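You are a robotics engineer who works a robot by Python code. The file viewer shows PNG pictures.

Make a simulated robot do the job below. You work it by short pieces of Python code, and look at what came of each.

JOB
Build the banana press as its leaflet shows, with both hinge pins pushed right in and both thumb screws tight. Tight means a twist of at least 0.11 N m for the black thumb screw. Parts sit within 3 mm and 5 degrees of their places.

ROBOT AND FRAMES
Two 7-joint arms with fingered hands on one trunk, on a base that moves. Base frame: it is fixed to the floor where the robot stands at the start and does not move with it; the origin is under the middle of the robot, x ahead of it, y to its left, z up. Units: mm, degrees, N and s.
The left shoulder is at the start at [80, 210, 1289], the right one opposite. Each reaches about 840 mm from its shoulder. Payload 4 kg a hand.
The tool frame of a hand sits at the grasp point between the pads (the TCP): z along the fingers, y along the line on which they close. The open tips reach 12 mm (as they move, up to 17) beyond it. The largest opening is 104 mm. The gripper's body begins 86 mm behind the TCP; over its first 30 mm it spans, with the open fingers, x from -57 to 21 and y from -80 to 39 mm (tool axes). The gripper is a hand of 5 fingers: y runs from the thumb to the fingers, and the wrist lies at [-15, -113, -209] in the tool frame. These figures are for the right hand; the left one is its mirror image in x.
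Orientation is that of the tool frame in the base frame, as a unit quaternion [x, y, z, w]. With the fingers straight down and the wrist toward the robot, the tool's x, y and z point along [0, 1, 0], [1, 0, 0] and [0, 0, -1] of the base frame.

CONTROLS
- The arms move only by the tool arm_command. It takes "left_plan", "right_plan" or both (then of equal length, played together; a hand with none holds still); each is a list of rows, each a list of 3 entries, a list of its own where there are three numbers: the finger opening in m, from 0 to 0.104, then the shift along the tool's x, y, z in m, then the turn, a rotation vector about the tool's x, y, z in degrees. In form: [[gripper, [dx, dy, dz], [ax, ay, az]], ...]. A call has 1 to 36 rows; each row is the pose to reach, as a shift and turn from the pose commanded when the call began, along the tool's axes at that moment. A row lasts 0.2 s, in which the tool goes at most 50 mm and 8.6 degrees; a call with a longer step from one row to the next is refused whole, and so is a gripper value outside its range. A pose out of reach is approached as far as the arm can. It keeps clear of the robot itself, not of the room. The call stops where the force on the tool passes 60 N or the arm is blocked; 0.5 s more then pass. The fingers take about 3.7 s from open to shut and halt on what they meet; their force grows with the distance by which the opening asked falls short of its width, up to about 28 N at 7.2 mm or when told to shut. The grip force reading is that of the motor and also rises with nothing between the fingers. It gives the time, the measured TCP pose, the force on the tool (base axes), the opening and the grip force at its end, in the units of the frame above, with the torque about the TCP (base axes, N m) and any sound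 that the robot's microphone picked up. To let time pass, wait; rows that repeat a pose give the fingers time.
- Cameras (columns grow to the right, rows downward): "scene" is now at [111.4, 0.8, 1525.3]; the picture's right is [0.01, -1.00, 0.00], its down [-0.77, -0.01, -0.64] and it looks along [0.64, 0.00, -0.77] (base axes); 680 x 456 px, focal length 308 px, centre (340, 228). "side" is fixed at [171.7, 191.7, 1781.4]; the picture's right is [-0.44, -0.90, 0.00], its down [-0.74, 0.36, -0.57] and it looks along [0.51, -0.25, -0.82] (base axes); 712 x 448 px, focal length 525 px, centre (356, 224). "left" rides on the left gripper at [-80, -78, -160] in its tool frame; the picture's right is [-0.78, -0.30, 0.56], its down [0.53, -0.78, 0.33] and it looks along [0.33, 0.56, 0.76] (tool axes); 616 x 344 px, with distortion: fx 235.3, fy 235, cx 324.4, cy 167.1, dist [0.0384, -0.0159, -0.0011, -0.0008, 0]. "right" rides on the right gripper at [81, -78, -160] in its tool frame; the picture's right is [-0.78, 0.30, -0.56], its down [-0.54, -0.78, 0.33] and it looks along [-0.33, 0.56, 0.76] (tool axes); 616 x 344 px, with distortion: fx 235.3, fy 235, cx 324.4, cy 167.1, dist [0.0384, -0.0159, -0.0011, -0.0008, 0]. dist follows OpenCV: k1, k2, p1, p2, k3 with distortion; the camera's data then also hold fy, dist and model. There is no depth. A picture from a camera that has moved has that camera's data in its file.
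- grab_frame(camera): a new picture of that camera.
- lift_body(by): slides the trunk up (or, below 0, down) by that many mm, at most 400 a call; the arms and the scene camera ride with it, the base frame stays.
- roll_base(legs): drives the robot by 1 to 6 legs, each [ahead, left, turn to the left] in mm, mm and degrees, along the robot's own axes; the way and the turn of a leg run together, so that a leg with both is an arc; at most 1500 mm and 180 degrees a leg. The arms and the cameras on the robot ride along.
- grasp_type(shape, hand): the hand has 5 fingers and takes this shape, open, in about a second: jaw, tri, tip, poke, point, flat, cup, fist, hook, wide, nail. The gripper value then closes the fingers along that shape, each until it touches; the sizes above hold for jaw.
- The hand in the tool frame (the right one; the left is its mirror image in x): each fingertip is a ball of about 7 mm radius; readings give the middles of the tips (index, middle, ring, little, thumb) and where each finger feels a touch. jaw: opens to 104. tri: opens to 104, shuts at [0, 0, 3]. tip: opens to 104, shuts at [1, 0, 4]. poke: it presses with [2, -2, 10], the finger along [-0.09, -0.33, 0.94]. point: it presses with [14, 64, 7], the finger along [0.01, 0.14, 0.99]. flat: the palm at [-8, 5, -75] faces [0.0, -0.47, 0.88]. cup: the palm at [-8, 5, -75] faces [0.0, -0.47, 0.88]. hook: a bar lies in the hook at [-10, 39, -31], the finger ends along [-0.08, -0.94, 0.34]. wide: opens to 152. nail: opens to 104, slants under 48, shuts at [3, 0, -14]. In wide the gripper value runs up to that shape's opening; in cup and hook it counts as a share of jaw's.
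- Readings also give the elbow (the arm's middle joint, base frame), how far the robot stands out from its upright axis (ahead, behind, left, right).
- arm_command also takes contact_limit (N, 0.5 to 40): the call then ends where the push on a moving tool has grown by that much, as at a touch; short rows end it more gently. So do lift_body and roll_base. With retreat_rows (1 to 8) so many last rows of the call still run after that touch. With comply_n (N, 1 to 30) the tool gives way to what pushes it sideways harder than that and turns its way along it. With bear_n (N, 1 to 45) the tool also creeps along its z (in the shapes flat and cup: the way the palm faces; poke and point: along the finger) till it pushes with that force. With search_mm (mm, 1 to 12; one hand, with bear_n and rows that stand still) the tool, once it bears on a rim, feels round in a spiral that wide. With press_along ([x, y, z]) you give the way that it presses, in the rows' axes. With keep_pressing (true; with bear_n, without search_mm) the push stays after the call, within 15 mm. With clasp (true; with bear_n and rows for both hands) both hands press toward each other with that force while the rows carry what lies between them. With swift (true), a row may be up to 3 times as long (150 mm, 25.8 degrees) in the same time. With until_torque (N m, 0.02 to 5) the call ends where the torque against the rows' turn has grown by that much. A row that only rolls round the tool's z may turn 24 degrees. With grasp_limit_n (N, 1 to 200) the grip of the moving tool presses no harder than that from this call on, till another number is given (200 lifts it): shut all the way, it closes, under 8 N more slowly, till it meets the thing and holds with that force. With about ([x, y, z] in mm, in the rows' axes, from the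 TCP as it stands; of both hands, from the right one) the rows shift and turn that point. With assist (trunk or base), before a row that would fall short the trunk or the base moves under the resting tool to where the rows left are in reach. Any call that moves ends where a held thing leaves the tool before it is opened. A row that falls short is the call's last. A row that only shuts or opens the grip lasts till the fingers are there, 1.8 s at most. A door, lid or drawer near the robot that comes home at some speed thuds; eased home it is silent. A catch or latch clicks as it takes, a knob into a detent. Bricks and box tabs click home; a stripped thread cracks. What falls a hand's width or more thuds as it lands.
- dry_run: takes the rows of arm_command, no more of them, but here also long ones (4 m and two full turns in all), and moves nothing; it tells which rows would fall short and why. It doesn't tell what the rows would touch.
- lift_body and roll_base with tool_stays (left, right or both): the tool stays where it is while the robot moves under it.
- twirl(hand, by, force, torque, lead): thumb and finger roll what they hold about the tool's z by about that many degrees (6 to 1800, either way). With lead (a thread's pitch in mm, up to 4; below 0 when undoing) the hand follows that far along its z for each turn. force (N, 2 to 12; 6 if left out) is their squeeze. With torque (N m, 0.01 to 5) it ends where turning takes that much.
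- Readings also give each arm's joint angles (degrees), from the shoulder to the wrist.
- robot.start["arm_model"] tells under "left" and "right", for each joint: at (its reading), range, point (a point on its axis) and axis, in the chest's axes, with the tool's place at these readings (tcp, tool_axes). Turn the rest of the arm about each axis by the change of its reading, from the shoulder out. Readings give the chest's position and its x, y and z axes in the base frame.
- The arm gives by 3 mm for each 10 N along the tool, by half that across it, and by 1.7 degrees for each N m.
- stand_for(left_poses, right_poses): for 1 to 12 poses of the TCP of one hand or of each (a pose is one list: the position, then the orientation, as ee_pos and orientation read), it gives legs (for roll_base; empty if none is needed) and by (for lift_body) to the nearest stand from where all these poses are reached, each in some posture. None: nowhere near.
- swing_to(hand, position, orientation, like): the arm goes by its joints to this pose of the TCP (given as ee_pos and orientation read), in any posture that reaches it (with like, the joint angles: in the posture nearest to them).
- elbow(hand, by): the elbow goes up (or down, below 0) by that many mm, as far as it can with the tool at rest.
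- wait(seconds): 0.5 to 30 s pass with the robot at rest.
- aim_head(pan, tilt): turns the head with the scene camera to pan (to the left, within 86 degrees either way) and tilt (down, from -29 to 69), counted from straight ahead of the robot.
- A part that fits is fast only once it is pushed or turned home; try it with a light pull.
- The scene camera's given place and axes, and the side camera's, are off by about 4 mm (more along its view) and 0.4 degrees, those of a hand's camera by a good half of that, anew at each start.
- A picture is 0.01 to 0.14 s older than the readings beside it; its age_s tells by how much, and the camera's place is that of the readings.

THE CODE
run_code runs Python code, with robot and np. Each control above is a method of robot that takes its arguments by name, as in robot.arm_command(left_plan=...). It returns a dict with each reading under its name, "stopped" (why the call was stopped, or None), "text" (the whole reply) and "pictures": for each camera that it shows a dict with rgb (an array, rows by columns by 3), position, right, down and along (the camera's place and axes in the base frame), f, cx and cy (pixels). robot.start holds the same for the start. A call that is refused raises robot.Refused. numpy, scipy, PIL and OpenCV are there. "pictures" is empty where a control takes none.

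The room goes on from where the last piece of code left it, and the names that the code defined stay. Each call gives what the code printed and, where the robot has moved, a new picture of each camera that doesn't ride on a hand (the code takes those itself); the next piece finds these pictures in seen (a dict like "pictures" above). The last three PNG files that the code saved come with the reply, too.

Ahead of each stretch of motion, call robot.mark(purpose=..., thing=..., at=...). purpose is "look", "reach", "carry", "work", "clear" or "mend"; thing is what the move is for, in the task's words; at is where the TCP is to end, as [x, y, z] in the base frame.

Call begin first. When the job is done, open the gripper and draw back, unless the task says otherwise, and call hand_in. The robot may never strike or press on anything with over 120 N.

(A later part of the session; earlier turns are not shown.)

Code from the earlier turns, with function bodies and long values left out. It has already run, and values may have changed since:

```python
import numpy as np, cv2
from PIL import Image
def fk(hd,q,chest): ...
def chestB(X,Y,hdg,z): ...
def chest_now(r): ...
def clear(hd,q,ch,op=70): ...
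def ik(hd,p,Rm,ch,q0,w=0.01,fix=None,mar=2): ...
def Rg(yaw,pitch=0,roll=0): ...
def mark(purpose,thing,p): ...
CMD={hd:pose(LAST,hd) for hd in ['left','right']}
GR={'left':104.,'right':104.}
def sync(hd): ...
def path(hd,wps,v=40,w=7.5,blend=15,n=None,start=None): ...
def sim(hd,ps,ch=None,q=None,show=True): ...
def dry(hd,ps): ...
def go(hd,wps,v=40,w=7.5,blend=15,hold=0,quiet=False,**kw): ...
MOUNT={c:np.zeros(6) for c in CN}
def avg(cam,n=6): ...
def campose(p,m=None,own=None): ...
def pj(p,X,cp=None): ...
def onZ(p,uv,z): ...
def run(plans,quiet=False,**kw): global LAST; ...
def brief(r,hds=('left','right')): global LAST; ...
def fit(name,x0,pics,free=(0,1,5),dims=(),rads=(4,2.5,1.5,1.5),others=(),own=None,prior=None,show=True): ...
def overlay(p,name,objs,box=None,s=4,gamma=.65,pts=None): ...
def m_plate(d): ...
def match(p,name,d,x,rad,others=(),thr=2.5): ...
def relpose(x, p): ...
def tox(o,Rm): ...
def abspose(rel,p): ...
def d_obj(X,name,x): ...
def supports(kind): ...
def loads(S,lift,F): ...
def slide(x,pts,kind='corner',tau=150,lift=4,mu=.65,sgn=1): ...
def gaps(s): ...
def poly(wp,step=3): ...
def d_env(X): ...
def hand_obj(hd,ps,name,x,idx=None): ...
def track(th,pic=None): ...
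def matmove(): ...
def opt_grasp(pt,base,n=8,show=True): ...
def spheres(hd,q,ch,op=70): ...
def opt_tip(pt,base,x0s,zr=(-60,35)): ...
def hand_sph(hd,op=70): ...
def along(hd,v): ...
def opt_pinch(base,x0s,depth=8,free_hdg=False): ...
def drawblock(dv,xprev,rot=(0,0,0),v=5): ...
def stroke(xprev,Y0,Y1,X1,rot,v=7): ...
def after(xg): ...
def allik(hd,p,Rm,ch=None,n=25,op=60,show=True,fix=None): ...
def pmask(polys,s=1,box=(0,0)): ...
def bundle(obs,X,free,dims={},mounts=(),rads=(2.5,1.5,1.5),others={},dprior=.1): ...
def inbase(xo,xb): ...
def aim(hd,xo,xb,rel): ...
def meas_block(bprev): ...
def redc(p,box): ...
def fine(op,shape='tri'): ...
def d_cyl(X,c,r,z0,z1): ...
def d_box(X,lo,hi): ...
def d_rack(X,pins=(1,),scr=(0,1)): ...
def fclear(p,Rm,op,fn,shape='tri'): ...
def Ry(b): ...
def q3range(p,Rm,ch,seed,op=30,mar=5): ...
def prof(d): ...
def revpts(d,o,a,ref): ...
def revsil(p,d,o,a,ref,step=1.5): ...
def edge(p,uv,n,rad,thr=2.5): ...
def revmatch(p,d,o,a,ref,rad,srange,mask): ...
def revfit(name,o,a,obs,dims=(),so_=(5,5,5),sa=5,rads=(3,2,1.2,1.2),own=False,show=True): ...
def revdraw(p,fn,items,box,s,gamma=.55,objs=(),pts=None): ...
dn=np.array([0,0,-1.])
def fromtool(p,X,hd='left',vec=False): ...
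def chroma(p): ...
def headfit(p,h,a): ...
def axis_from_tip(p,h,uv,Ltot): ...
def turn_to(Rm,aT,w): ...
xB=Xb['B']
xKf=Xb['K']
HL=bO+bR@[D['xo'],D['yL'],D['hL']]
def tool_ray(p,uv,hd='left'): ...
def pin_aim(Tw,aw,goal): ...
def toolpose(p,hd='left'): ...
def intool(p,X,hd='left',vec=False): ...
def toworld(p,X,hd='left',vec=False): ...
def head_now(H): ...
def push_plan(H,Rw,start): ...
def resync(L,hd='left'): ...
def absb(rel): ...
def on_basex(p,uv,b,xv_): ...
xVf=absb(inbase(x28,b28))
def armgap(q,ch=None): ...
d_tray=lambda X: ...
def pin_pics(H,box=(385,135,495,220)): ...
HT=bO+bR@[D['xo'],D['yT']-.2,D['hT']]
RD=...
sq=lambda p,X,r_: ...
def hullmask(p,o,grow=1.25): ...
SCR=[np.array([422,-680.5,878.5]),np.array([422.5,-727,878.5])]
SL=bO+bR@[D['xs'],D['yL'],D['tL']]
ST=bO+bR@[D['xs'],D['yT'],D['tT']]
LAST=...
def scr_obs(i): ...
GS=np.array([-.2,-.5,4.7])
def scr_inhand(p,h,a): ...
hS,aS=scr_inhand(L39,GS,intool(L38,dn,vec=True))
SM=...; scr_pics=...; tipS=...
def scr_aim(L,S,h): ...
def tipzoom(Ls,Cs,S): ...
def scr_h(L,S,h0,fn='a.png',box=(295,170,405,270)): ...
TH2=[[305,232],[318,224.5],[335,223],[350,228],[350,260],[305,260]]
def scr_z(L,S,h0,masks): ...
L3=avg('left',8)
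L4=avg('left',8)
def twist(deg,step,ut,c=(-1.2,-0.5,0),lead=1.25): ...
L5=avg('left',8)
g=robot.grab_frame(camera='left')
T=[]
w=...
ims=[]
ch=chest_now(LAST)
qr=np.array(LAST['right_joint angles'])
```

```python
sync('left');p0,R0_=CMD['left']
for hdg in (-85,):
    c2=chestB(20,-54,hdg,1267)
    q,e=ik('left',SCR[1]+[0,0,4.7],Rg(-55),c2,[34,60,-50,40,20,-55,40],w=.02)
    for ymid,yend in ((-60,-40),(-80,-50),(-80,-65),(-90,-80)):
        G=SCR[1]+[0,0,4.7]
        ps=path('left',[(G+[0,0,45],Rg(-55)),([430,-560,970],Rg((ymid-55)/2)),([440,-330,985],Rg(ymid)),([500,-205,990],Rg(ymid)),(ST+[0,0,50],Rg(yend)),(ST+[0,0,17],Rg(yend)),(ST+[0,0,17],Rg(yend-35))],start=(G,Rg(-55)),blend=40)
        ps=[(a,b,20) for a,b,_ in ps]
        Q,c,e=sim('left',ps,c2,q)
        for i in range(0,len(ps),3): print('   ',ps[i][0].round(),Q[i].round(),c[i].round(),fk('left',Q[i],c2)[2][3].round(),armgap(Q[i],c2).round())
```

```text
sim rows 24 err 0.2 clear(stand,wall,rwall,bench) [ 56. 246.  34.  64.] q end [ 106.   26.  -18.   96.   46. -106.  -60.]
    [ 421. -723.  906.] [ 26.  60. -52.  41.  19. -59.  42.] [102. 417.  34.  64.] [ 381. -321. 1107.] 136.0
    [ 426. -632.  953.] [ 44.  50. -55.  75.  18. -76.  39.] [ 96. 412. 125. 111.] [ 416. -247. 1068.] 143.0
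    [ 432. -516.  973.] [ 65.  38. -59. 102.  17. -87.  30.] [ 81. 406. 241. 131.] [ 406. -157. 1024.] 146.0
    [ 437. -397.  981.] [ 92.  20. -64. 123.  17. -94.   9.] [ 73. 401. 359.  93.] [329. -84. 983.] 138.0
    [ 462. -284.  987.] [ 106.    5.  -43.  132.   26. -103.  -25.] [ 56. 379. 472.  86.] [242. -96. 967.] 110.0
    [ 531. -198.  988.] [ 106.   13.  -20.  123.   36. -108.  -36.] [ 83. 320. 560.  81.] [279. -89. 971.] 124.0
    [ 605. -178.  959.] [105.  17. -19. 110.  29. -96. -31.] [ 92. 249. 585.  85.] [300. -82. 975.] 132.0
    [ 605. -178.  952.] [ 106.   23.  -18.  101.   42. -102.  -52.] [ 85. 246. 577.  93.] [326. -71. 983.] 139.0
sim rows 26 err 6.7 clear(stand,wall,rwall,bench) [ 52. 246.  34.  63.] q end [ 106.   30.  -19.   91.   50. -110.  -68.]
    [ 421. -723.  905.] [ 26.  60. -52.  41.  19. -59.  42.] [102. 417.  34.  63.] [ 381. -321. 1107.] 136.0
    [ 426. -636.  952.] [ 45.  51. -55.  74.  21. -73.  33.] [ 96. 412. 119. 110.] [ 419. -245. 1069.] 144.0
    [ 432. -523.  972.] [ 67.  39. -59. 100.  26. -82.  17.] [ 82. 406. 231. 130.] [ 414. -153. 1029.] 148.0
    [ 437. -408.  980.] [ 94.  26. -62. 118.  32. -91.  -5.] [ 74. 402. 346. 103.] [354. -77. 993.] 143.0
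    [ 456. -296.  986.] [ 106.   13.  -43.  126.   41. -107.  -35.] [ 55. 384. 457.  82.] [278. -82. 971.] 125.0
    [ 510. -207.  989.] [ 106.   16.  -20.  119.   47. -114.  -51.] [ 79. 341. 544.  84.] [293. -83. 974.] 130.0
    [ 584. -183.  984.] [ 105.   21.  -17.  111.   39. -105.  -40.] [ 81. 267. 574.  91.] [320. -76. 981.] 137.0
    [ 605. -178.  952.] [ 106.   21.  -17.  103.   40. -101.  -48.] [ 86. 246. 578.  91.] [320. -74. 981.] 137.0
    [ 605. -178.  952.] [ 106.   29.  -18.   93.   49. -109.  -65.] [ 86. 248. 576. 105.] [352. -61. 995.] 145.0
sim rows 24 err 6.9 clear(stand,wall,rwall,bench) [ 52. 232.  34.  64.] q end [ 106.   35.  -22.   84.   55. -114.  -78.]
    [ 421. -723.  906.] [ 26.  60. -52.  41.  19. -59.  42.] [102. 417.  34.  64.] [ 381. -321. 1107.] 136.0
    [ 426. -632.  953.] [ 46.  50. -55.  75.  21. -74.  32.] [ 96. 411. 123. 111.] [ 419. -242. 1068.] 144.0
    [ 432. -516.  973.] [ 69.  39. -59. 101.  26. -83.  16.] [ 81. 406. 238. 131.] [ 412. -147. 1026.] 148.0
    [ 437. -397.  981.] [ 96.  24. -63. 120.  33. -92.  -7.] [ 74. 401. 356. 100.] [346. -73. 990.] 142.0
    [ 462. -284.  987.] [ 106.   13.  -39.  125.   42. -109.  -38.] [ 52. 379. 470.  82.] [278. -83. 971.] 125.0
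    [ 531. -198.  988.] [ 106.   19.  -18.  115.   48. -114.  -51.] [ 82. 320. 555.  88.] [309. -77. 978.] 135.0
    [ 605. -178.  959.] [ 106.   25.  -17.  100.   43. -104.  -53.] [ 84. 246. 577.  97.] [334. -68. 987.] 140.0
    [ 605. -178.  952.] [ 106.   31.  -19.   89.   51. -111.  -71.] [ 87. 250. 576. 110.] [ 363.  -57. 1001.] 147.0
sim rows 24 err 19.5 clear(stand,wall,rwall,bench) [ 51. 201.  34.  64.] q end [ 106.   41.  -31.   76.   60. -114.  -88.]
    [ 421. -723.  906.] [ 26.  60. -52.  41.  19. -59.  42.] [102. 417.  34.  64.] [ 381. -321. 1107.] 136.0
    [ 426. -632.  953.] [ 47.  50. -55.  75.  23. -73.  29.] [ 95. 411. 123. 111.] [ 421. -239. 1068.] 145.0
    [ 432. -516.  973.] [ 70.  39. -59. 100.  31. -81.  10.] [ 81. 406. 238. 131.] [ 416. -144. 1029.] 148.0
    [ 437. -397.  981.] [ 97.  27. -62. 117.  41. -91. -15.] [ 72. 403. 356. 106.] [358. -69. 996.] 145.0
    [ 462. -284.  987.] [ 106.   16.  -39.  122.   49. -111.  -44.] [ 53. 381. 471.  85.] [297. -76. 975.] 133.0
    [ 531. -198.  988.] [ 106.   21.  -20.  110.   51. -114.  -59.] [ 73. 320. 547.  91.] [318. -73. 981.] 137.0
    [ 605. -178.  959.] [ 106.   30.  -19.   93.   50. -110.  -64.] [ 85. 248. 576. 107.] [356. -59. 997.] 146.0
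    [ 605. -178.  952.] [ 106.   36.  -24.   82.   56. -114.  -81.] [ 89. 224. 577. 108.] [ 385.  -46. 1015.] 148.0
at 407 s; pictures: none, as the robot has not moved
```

```python
sync('left');p0,R0_=CMD['left']
g0=GR['left'];GR['left']=38
ps=[(p0,R0_,38)]+path('left',[(p0+[0,0,32],R0_,38),([740,-175,995],Rg(-10),38),([490,-170,1000],Rg(-12),38)],v=40,blend=14);GR['left']=g0
Q,c,e=sim('left',ps);print([a[0].round() for a in ps[:4]]);d=dry('left',ps)
print([clear('left',Q[-1],chestB(20,-54,h,1267),38).min(0).round() for h in (-46,-55,-62,-70,-78,-88)])
if 'every row' in d['text'] and c.min()>20:
    mark('clear','first thumb screw',ps[-1][0])
    r=run({'left':ps})
    SD=avg('side',8);C=avg('scene',8)
    for p,fn in ((SD,'a.png'),(C,'b.png')):
        bundle([(p,n,k) for n,k in (('block','K'),('base','B'),('lever','V'))],{'K':xKf,'B':xB,'V':xVf},{},rads=(3,1.5,1.2))
        u,v=pj(p,SL)[0];revdraw(p,fn,[('scr',SL+[0,0,12.2],dn)],(int(u)-30,int(v)-30,int(u)+30,int(v)+30),14,gamma=.6)
```

```text
sim rows 11 err 0.1 clear(stand,wall,rwall,bench) [ 68.  54. 533.  83.] q end [  15.   14.  -18.  126.  -18. -107.   27.]
[array([ 805., -177.,  926.]), array([ 805., -177.,  946.]), array([ 781., -176.,  972.]), array([ 747., -175.,  991.])]
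dry: every row is in reach
left fingertips at the last pose, as now bent (base frame): [[506.0, 170.0, 998.0], [486.0, 172.0, 1060.0], [477.0, 185.0, 1067.0], [470.0, 195.0, 1072.0], [477.0, 155.0, 999.0]]
[array([124., 370., 541.,  83.]), array([ 82., 390., 485.,  82.]), array([ 84., 413., 446.,  82.]), array([108., 442., 406.,  82.]), array([151., 485., 354.,  83.]), array([214., 549., 297.,  87.])]
  off left [0.8 1.4 2.2] [ 0.1 -0.1  0. ]
t 410.3 stopped: None | chest [  19.4  -53.3 1267.1] -45.7
  left [ 490.8 -168.6 1002.2] F [0.9 0.9 0.5] T [-0.    0.01  0.  ] op 39.8 gf 0.1 q [  14.   14.  -16.  126.  -18. -108.   26.] elb [273.  13. 975.]
n [157, 549, 138] rms 0.358
  {}
n [103, 568, 106] rms 0.388
  {}
at 410 s; pictures: scene, side, a.png, b.png
```

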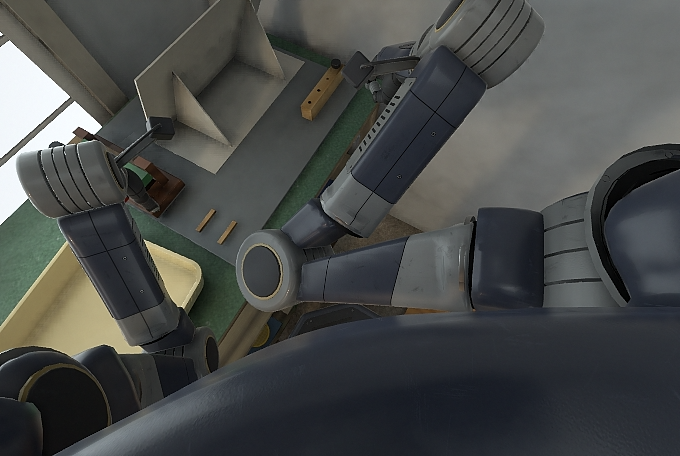

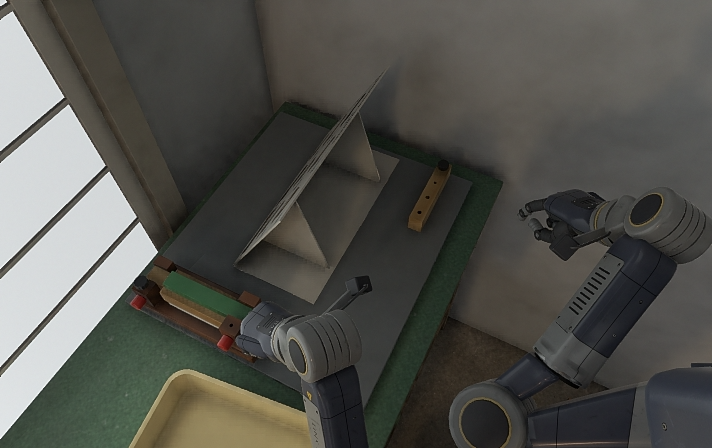

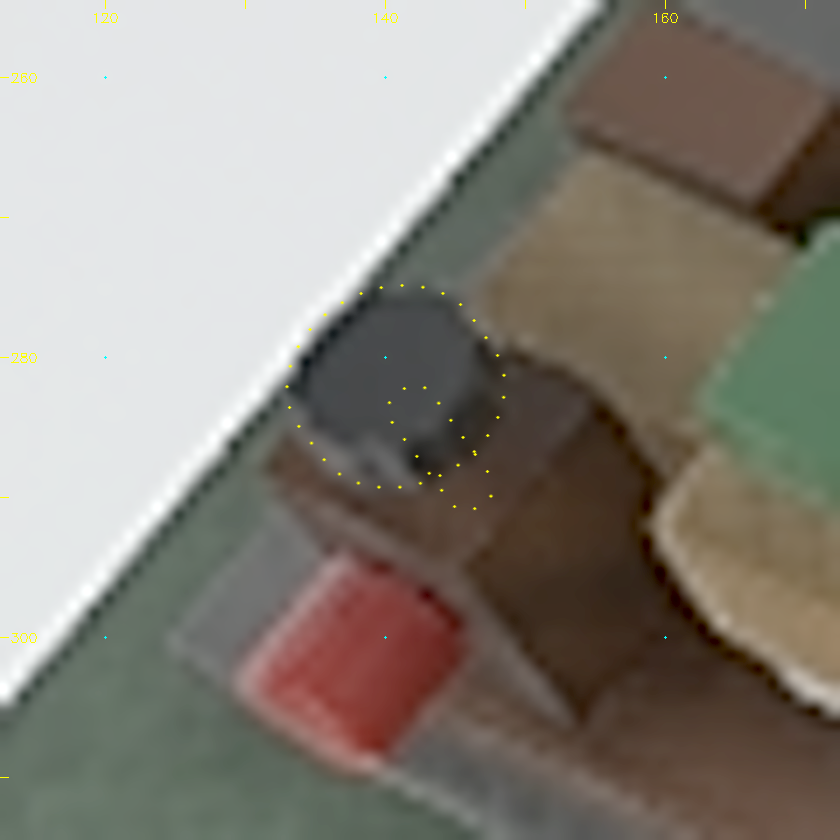

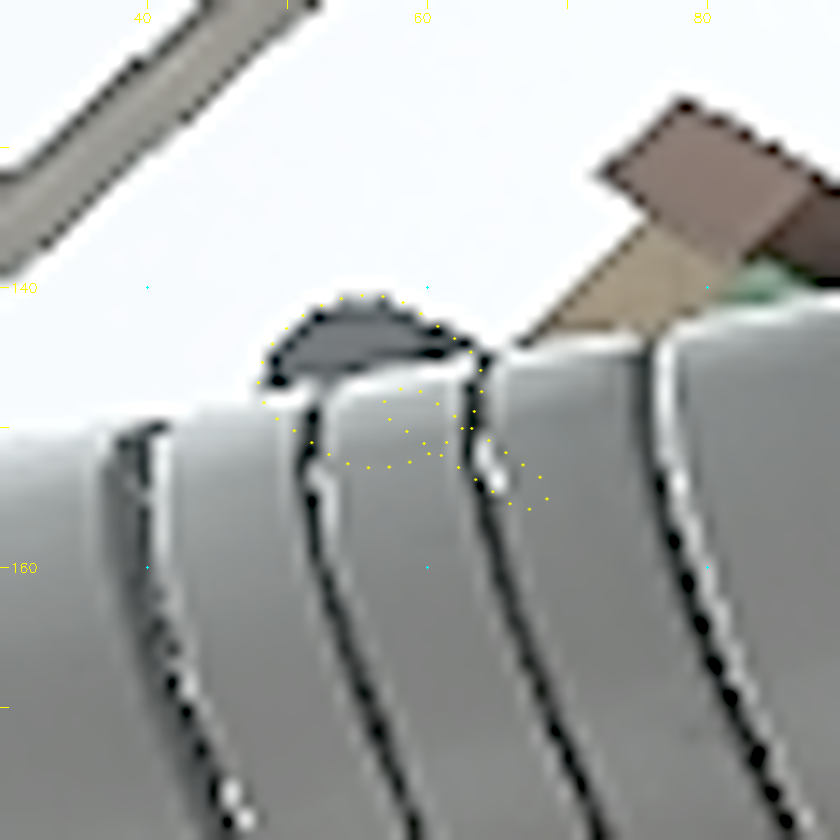

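```python
RS2=Rg(-54);G2=SCR[1]-RS2@GS
mark('reach','second thumb screw',G2)
r=robot.roll_base(legs=[[0,0,-41]]);brief(r);sync('left');sync('right')
ps=path('left',[(G2+[-12,25,75],RS2,38),(G2+[0,0,32],RS2,38)],v=42,blend=25)
Q,c,e=sim('left',ps);d=dry('left',ps)
if not r['stopped'] and 'every row' in d['text'] and c.min()>20:
    r=run({'left':ps})
    L6=avg('left',8);SD6=avg('side',8)
    o6,_=revfit('scr',SCR[1],dn,[(L6,(0,0),[])],so_=(3,3,.7),sa=.1);print('in tool',intool(L6,o6).round(2))
    u,v=pj(L6,o6)[0];revdraw(L6,'a.png',[('scr',o6,dn)],(int(u)-55,int(v)-55,int(u)+55,int(v)+45),10,gamma=.5)
    Image.fromarray(L6['rgb'].astype(np.uint8)).resize((1232,688),Image.LANCZOS).save('b.png')
```

```text
t 412.5 stopped: None | chest [  16.4  -55.8 1267.5] -86.5
  left [ 299.3 -450.5 1002.1] F [-0.1 -0.1  0.6] T [-0.01  0.01  0.02] op 39.8 gf 0.0 q [  14.   14.  -16.  126.  -18. -108.   26.] elb [ 254. -171.  970.]
  right [-134.5 -470.4 1089.6] F [-0.9 -0.2 -0.7] T [0.03 0.   0.02] op 96.0 gf 0.0 q [ -61.   62.   64.  131.  -50. -103.  -46.] elb [  58. -242. 1121.]
sim rows 9 err 0.1 clear(stand,wall,rwall,bench) [104. 417.  31.  76.] q end [ 16.  53. -10.  45.  -8. -63.  27.]
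dry: every row is in reach
left fingertips at the last pose, as now bent (base frame): [[800.0, -325.0, 914.0], [773.0, -308.0, 966.0], [775.0, -292.0, 973.0], [777.0, -280.0, 980.0], [749.0, -310.0, 915.0]]
  off left [-0.   2.2 -1.1] [ 0.2 -0.1 -0.2]
t 414.7 stopped: None | chest [  18.7  -55.6 1266.5] -86.5
  left [ 421.5 -721.3  917.1] F [-0.5 -0.4  0.3] T [ 0.01  0.   -0.01] op 39.8 gf 0.1 q [ 15.  52.  -9.  46.  -8. -64.  26.] elb [ 308. -332. 1067.]
scr [ 419.35 -723.47  881.21] [ 0.  0. -1.] +- [0.35 0.12 0.58 0.1  0.1 ] n 61 rms 0.5 {}
in tool [-3.52 -0.44 35.72]
at 415 s; pictures: scene, side, a.png, b.png
```

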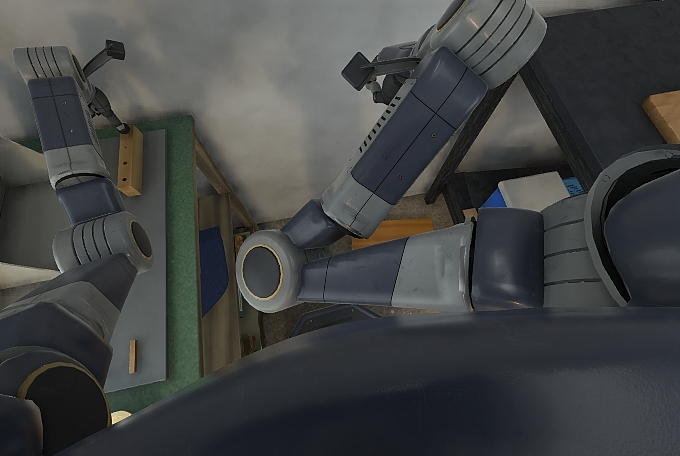

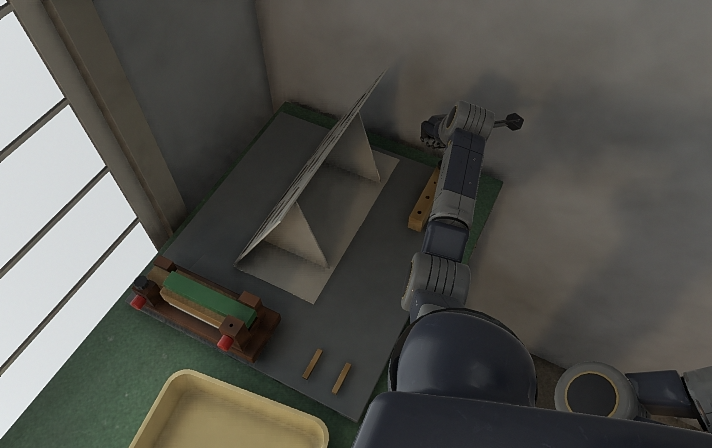

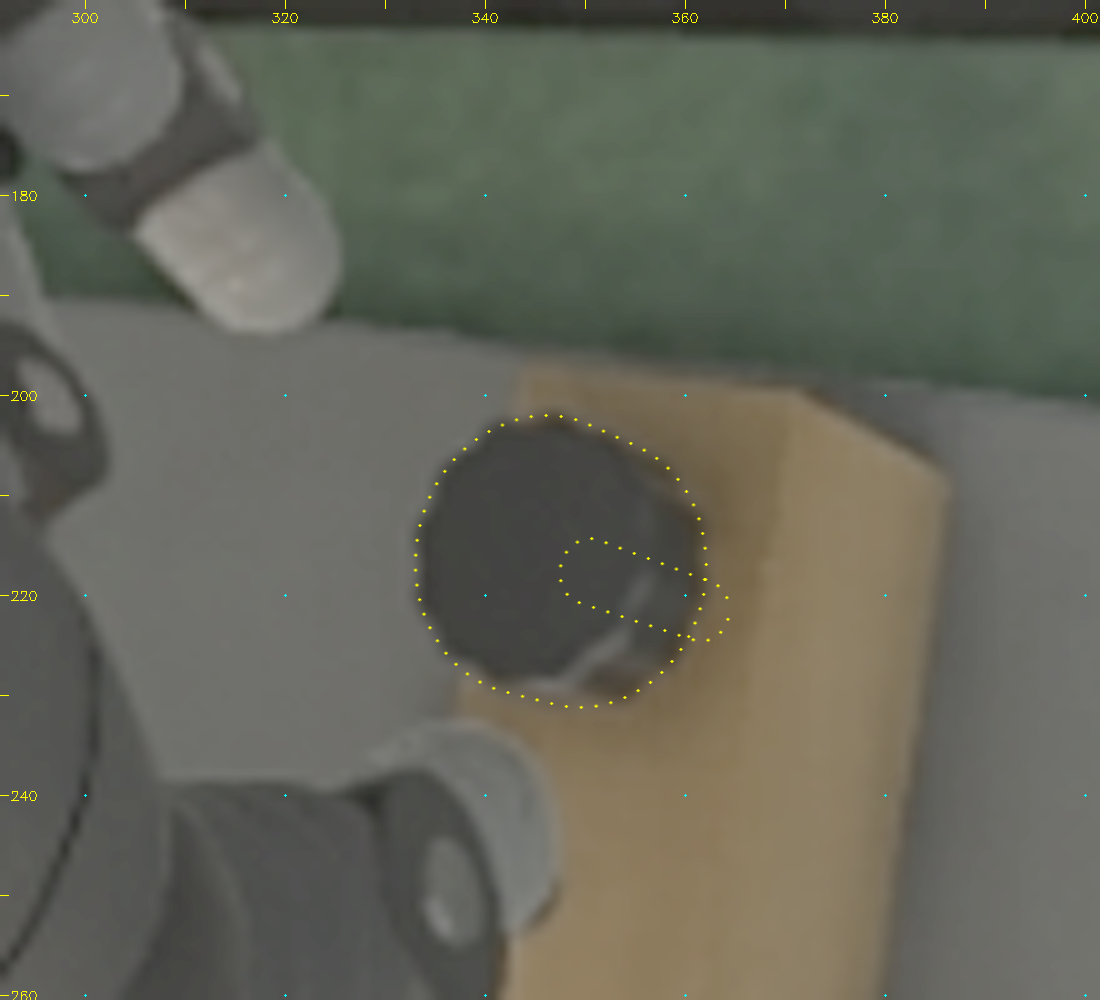

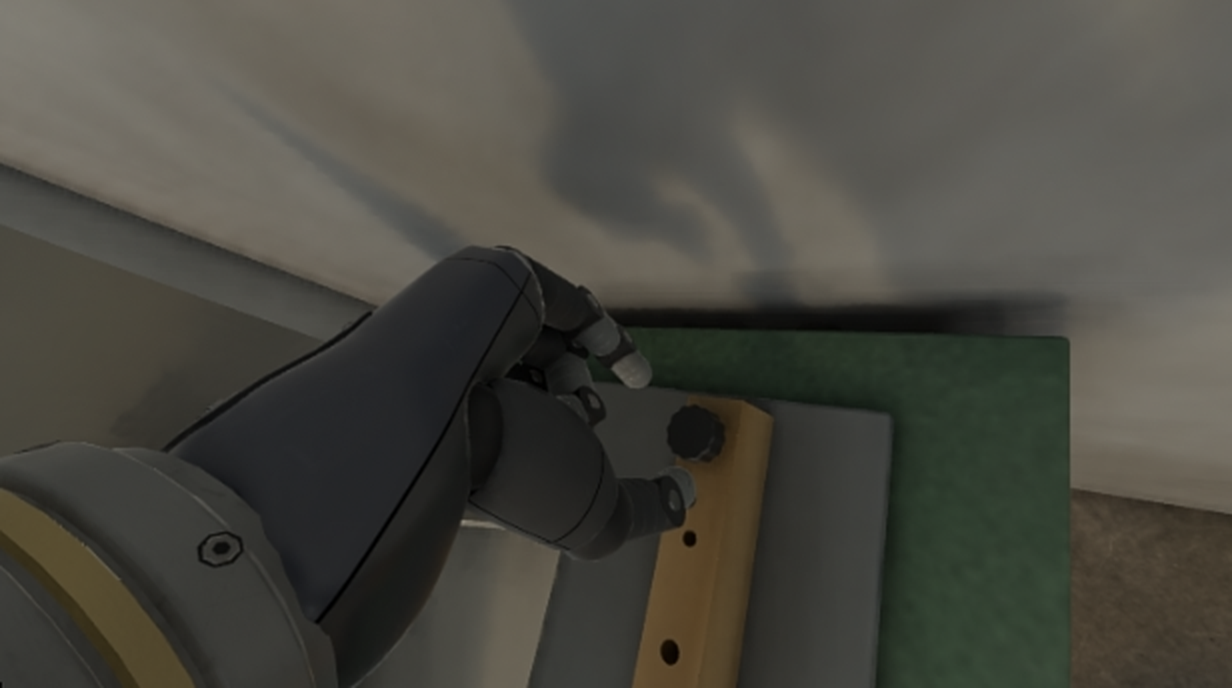

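```python
p0,R0_=CMD['left'];dlt=intool(L6,o6)-GS;p1=p0+R0_@dlt
mark('reach','second thumb screw',p1)
r=go('left',[(p0+R0_@(dlt*[1,1,.5]),R0_,38),(p1,R0_,38)],v=12,blend=5)
L7=avg('left',8)
o7,_=revfit('scr',o6,dn,[(L7,(0,0),[TH2])],so_=(3,3,.7),sa=.1);print('in tool',intool(L7,o7).round(2),r['left_fingertips'])
revdraw(L7,'a.png',[('scr',o7,dn)],(285,170,385,260),10,gamma=.5)
```

```text
off left [ 2.3  0.5 -0.9] [ 0.2 -0.1 -0.2]
t 415.9 stopped: None | chest [  18.7  -55.6 1266.4] -86.5
  left [ 421.3 -725.   886.3] F [-0.5  0.   0.1] T [-0.01  0.01  0.03] op 39.8 gf 0.0 q [ 15.  51.  -9.  42.  -9. -59.  28.] elb [ 306. -329. 1064.]
scr [ 419.66 -724.34  881.35] [ 0. -0. -1.] +- [0.43 0.15 0.57 0.1  0.1 ] n 53 rms 0.49 {}
in tool [ 0.24 -0.42  4.62] [[-0.4, 25.5, 4.0], [8.8, -4.1, -48.2], [25.1, -8.0, -55.0], [36.5, -9.0, -62.5], [0.0, -27.1, 2.8]]
at 416 s; pictures: scene, side, a.png
```

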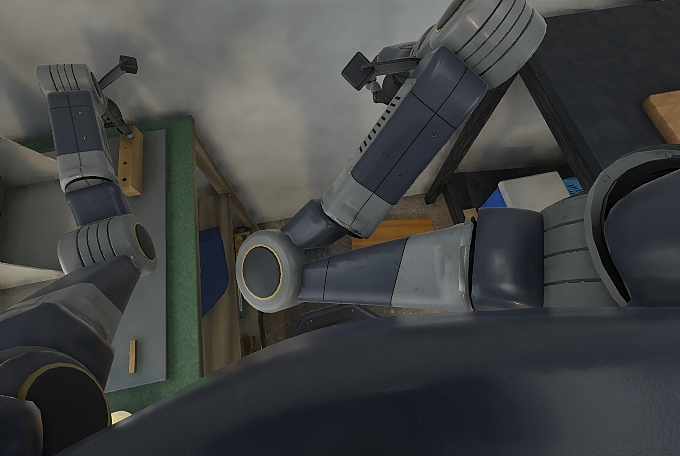

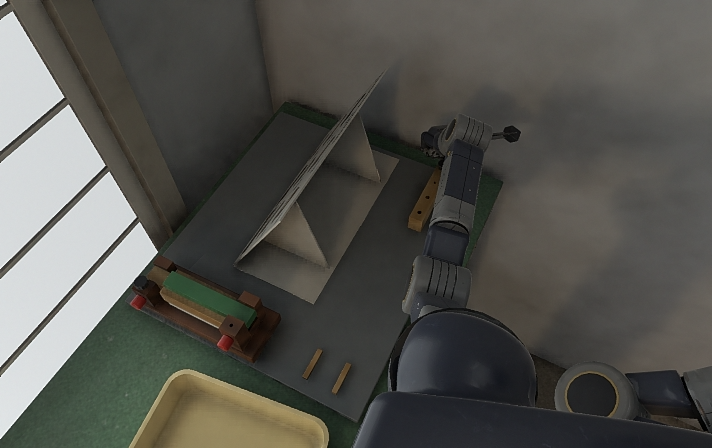

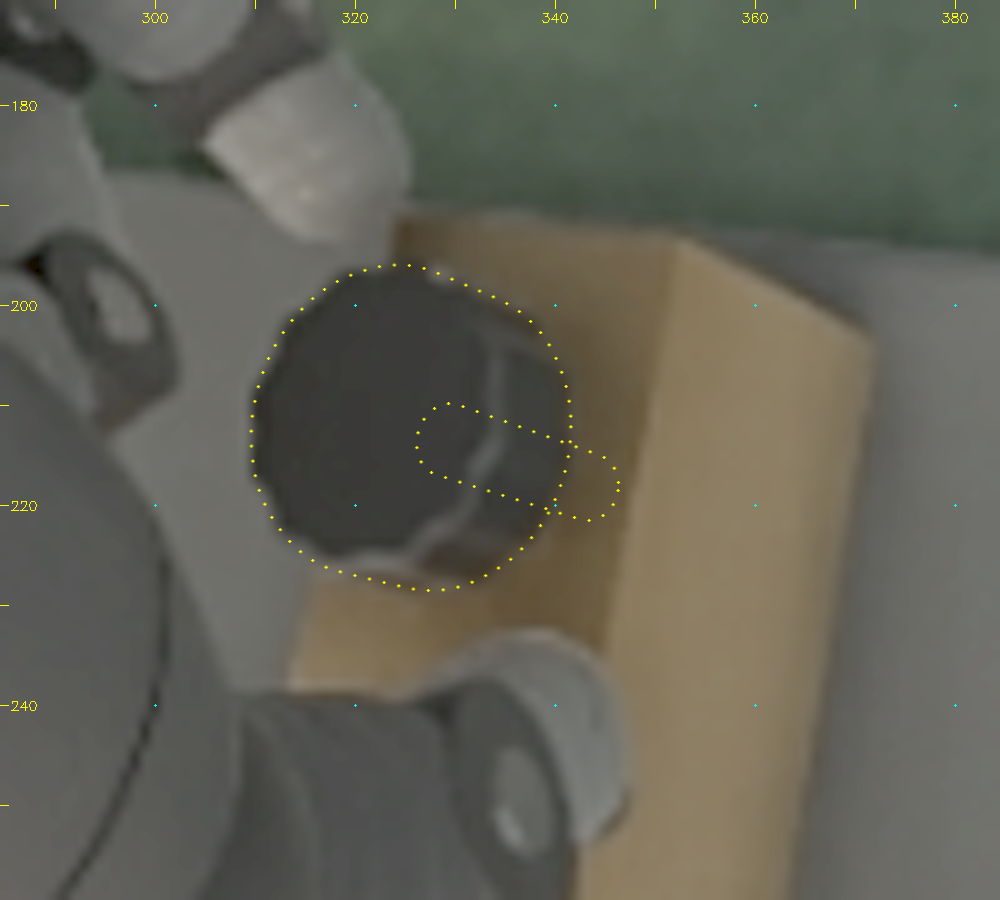

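```python
p0,R0_=CMD['left'];p1=p0+R0_@np.array([0.3,0,0])
r=run({'left':[(p1,R0_,31),(p1,R0_,17),(p1,R0_,17)]});print(r['left_fingertips'])
if 8<r['left_grasp_force'] and 18.5<r['left_opening']<23.5 and np.linalg.norm(r['left_mean force'])<3:
    mark('carry','second thumb screw',ST+[0,0,20])
    r=go('left',[(p1+[0,0,42],R0_,17)],v=9)
L8=avg('left',8);hS1,aS1,tipS1=hS.copy(),aS.copy(),tipS.copy()
hS,aS=scr_inhand(L8,GS,np.array([0,0,1.]));tipS=hS+aS*30.8;print(hS.round(2),aS.round(4),tipS.round(2),pj(L8,toworld(L8,tipS)))
revdraw(L8,'a.png',[('scr',toworld(L8,hS),toworld(L8,aS,vec=True))],(295,180,365,250),14,gamma=.5)
overlay(L8,'b.png',[],(328,203,358,233),30,gamma=.5)
```

```text
off left [ 1.8  0.3 -0.5] [-0.  -0.2 -0.2]
t 417.2 stopped: None | chest [  18.4  -55.5 1266.5] -86.5
  left [ 421.  -725.   886.7] F [-0.9 -0.2  0.6] T [-0.    0.03 -0.01] op 22.1 gf 25.2 q [ 15.  51.  -9.  42.  -9. -59.  28.] elb [ 306. -329. 1064.]
   left_mean force : [-0.45  0.17  0.2 ]
   left_touch : [[-0.6, 11.8, 2.6], None, None, None, [0.2, -11.0, 1.3]]
[[-0.8, 16.8, 2.8], [8.4, -3.8, -55.6], [24.7, -6.6, -62.1], [36.1, -6.5, -68.1], [-0.4, -15.4, 1.4]]
  off left [ 0.7  1.2 -0.9] [-0.  -0.2 -0.1]
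t 418.7 stopped: None | chest [  18.7  -55.4 1266.4] -86.5
  left [ 419.9 -724.2  928.3] F [ 0.1 -0.9 -0.7] T [0.02 0.05 0.02] op 21.7 gf 18.2 q [ 15.  53.  -9.  47.  -9. -66.  26.] elb [ 307. -332. 1070.]
   left_touch : [[-0.2, 12.8, 3.8], None, None, None, [0.4, -11.2, 3.2]]
scr [ 419.99 -724.33  923.73] [ 0.003  0.001 -1.   ] +- [0.41 0.14 0.51 0.94 0.97] n 42 rms 0.41 {}
[ 0.45 -0.18  4.45] [-0.001 -0.001  1.   ] [ 0.41 -0.19 35.25] [[343.604 218.261]]
at 419 s; pictures: scene, side, a.png, b.png
```

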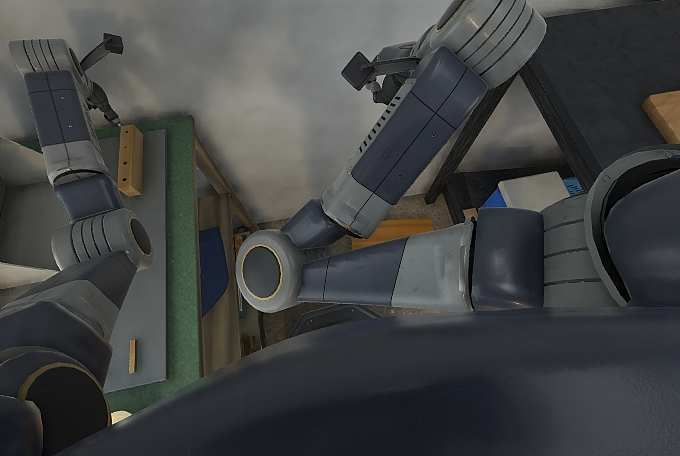

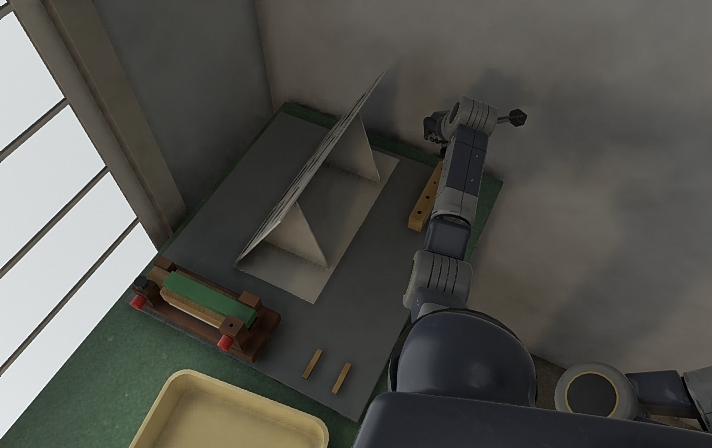

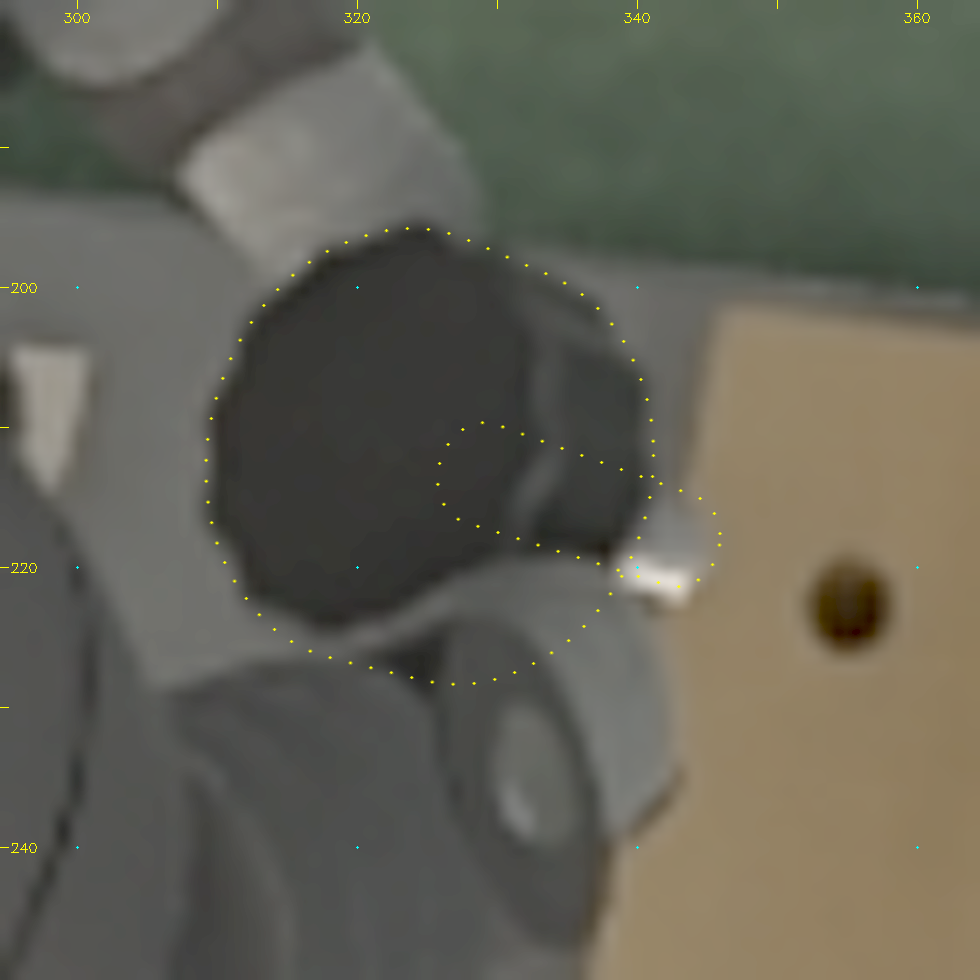

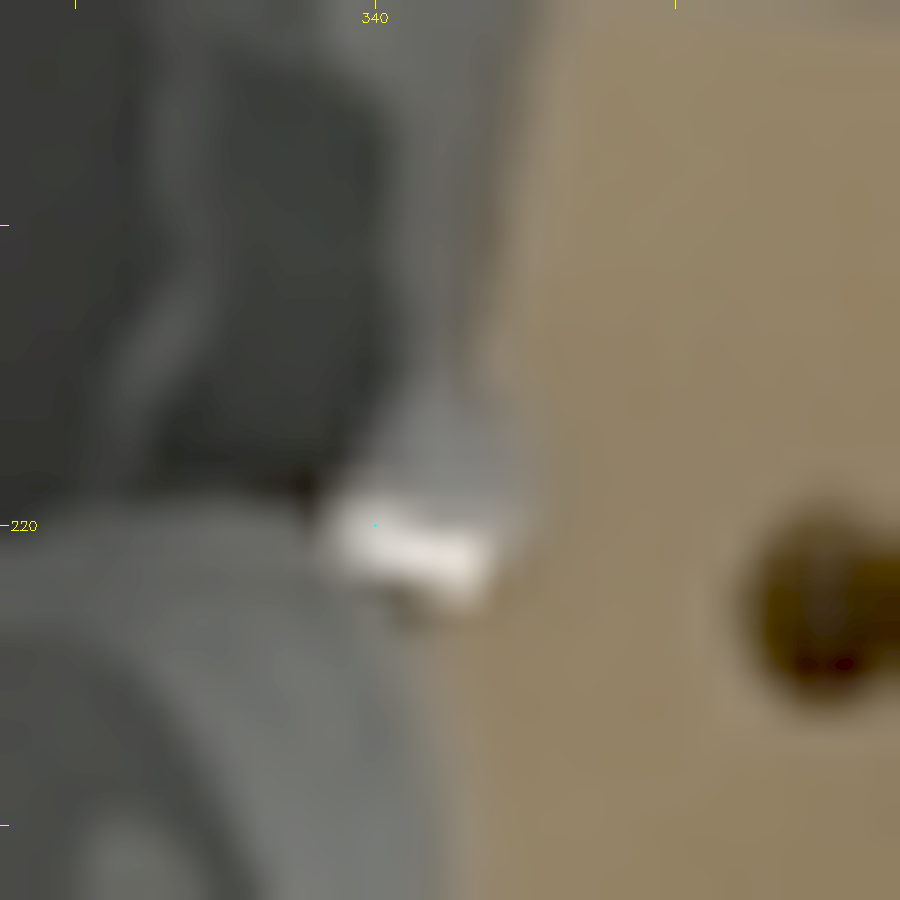

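```python
def tip_px(L,uv,z):
    c=intool(L,campose(L)[0]);X=intool(L,onZ(L,uv,880.));X=np.ravel(X);return c+(X-c)*(z-c[2])/(X[2]-c[2])
print('rack hole in tool',intool(L8,np.ravel(onZ(L8,(355.1,222.7),864.))).round(2),'tip',tip_px(L8,(342.9,219.2),35.25).round(2))
p0,R0_=CMD['left']
ps=path('left',[(p0+[-4,60,35],R0_,17),([375,-405,1000],R0_,17)],v=40,blend=30)
Q,c,e=sim('left',ps);d=dry('left',ps)
cl=np.array([clear('left',Q[-1],chestB(19,-55,h,1267),20).min(0).round() for h in (-86,-80,-74,-68,-62,-56,-52)]);print(cl)
c2=chestB(19,-55,-55.5,1267);pa,Ra,_=fk('left',Q[-1],c2);print(pa)
sim('left',path('left',[(ST+[0,0,50],Rg(-23)),(ST+[0,0,16],Rg(-23)),(ST+[0,0,16],Rg(-75))],start=(pa,Ra)),c2,Q[-1])
if 'every row' in d['text'] and c.min()>20 and cl.min()>35:
    mark('carry','second thumb screw',ST+[0,0,20])
    r=run({'left':ps})
    r=robot.roll_base(legs=[[0,0,31]]);brief(r);sync('left');sync('right')
    RI=Rg(-23);ps=path('left',[(ST+[0,0,16]-RI@tipS,RI,17)],v=30)
    Q,c,e=sim('left',ps);d=dry('left',ps)
    if not r['stopped'] and 'every row' in d['text'] and c.min()>20:
        r=run({'left':ps});L9,Sd9,C9=scr_pics(ST)
```

```text
rack hole in tool [ 2.88  1.39 64.19] tip [ 1.4  -0.64 35.25]
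sim rows 10 err 0.1 clear(stand,wall,rwall,bench) [103. 420.  49.  84.] q end [  27.    9.   -5.  131.   -6. -103.    8.]
dry: every row is in reach
left fingertips at the last pose, as now bent (base frame): [[561.0, -98.0, 996.0], [545.0, -85.0, 1058.0], [547.0, -68.0, 1065.0], [550.0, -57.0, 1070.0], [529.0, -90.0, 997.0]]
[[126. 460. 356.  85.]
 [ 93. 427. 397.  83.]
 [ 66. 400. 443.  81.]
 [ 64. 384. 484.  81.]
 [ 77. 370. 520.  81.]
 [113. 358. 558.  82.]
 [145. 353. 585.  82.]]
[ 505.128 -171.608 1001.904]
sim rows 12 err 0.1 clear(stand,wall,rwall,bench) [ 86. 246. 555.  81.] q end [  44.   26.    1.   95.   33. -101.  -53.]
  off left [-1.  -0.9  1.2] [-0.  -0.2 -0.1]
t 421.2 stopped: None | chest [  17.8  -54.3 1266.3] -86.5
  left [ 374.  -405.9 1001.2] F [-0.4 -0.3  0.6] T [ 0.05 -0.04  0.01] op 21.8 gf 19.9 q [  28.    9.   -6.  131.   -6. -104.    8.] elb [ 247. -143.  968.]
   left_touch : [[-0.7, 13.3, 3.4], None, None, None, [-0.7, -11.2, 3.1]]
t 423.2 stopped: None | chest [  19.   -53.7 1265.7] -55.9
  left [ 504.9 -174.5 1000.3] F [ 0.1 -0.5 -0.5] T [-0.05  0.02  0.  ] op 21.8 gf 19.5 q [  28.    9.   -6.  131.   -6. -104.    8.] elb [261. -12. 968.]
  right [  99.3 -487.8 1089.6] F [-1.  -0.7 -0.7] T [ 0.   -0.03 -0.02] op 96.0 gf 0.0 q [ -61.   62.   64.  130.  -50. -103.  -46.] elb [ 145. -195. 1118.]
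   left_touch : [[0.0, 13.1, 2.9], None, None, None, [0.8, -10.7, 2.4]]
sim rows 5 err 0.0 clear(stand,wall,rwall,bench) [ 99. 257. 555.  79.] q end [ 33.  21.  -2. 112.  -0. -95.   1.]
dry: every row is in reach
left fingertips at the last pose, as now bent (base frame): [[605.0, 231.0, 983.0], [585.0, 234.0, 1045.0], [579.0, 250.0, 1052.0], [575.0, 261.0, 1057.0], [573.0, 224.0, 984.0]]
  off left [3. 1. 1.] [-0.2  0.2 -0.2]
t 424.6 stopped: None | chest [  20.3  -54.  1266.8] -55.9
  left [ 607.8 -177.4  986.8] F [-0.6  0.2  0.4] T [-0.   -0.02  0.02] op 21.8 gf 19.4 q [ 33.  21.  -1. 112.   0. -96.   1.] elb [317. -36. 979.]
   left_touch : [[-0.3, 12.9, 2.7], None, None, None, [1.7, -11.4, 1.4]]
n [83, 411, 99, 42, 195, 16, 36, 442, 86] rms 0.322
  {}
tip [ 1.86  0.24 17.33] head [ 1.9   0.33 48.13]
at 425 s; pictures: scene, side, a.png, b.png
```

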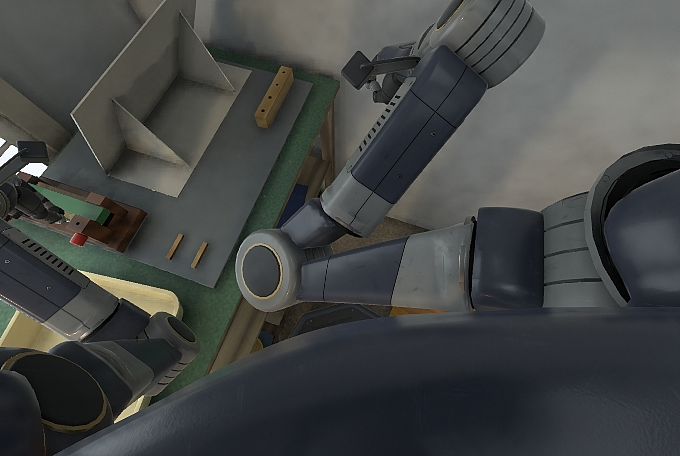

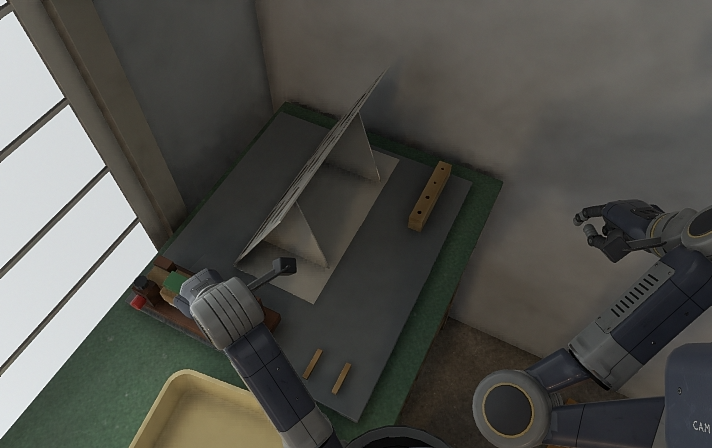

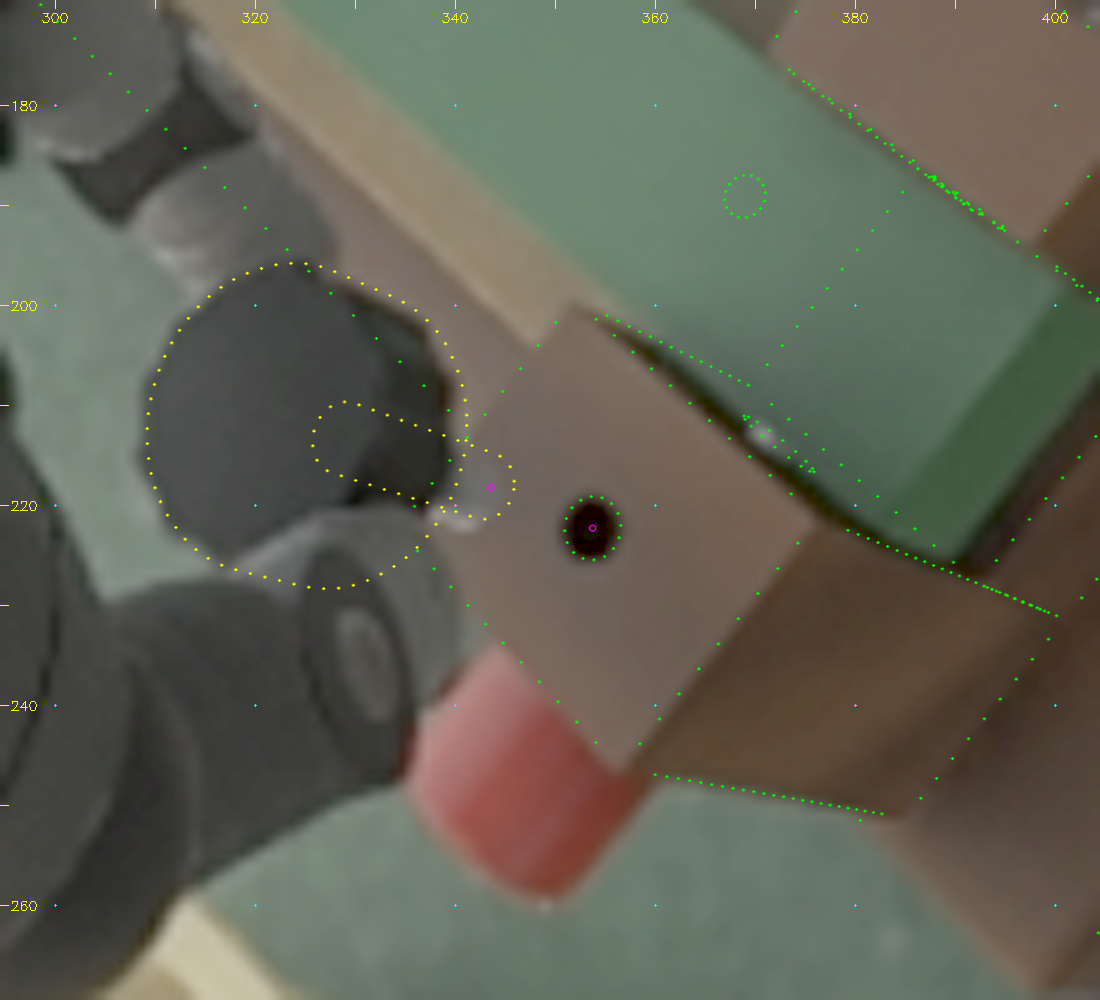

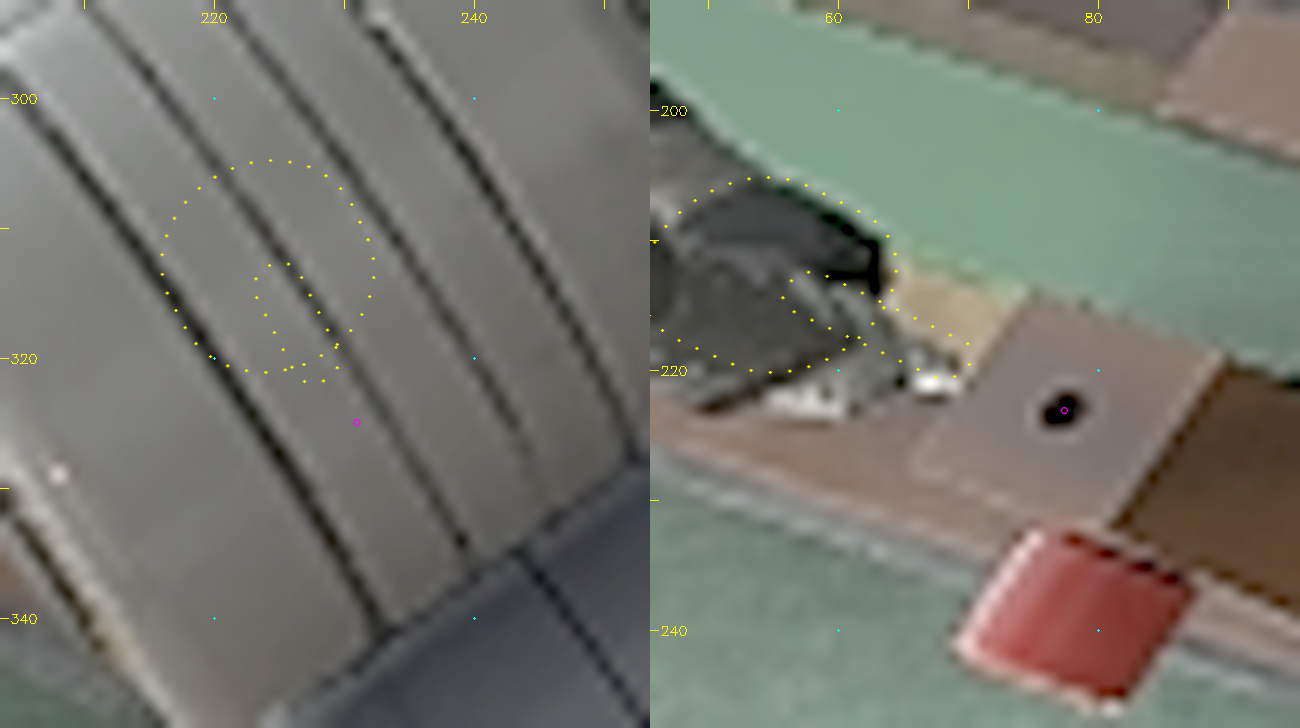

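```python
L9b=avg('left',16);L9b['own']=L9.get('own');L9b['mask']=[SM]
bundle([(L9b,n,k) for n,k in (('block','K'),('base','B'),('lever','V'))],{'K':xKf,'B':xB,'V':xVf},{},rads=(3,1.5,1.2))
h9,a9=scr_inhand(L9b,hS+[.8,0,0],aS);print(h9.round(2),a9.round(4))
def chroma(p,box,s):
    im=p['rgb'][box[1]:box[3],box[0]:box[2]].astype(np.float32);im=cv2.resize(im,None,fx=s,fy=s,interpolation=cv2.INTER_CUBIC)
    l=im.mean(2);c=(im[...,0]-im[...,2])
    f=lambda a,lo,hi:np.clip((a-lo)/(hi-lo),0,1)*255
    out=[f(im,*np.percentile(l,[25,99.5])),np.repeat(f(c,*np.percentile(c,[5,95]))[...,None],3,2)]
    out=[np.ascontiguousarray(o.astype(np.uint8)) for o in out]
    for o in out:
        for u in range(box[0],box[2]):
            for v in range(box[1],box[3]):
                if u%2==0 and v%2==0: cv2.circle(o,(int((u-box[0]+.5)*s),int((v-box[1]+.5)*s)),3 if u%10==0 and v%10==0 else 1,(255,255,0),-1)
    return out
bx=(332,208,360,230)
Image.fromarray(np.vstack([np.hstack(chroma(L8,bx,26)),np.hstack(chroma(L9b,bx,26))])).save('a.png')
```

```text
n [83, 407, 99] rms 0.311
  {}
scr [ 607.31 -176.86  982.63] [-0.003 -0.001 -1.   ] +- [0.39 0.16 0.51 0.92 0.97] n 42 rms 0.4 {}
[1.28 0.08 4.5 ] [ 0.    -0.003  1.   ]
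at 425 s; pictures: a.png
```

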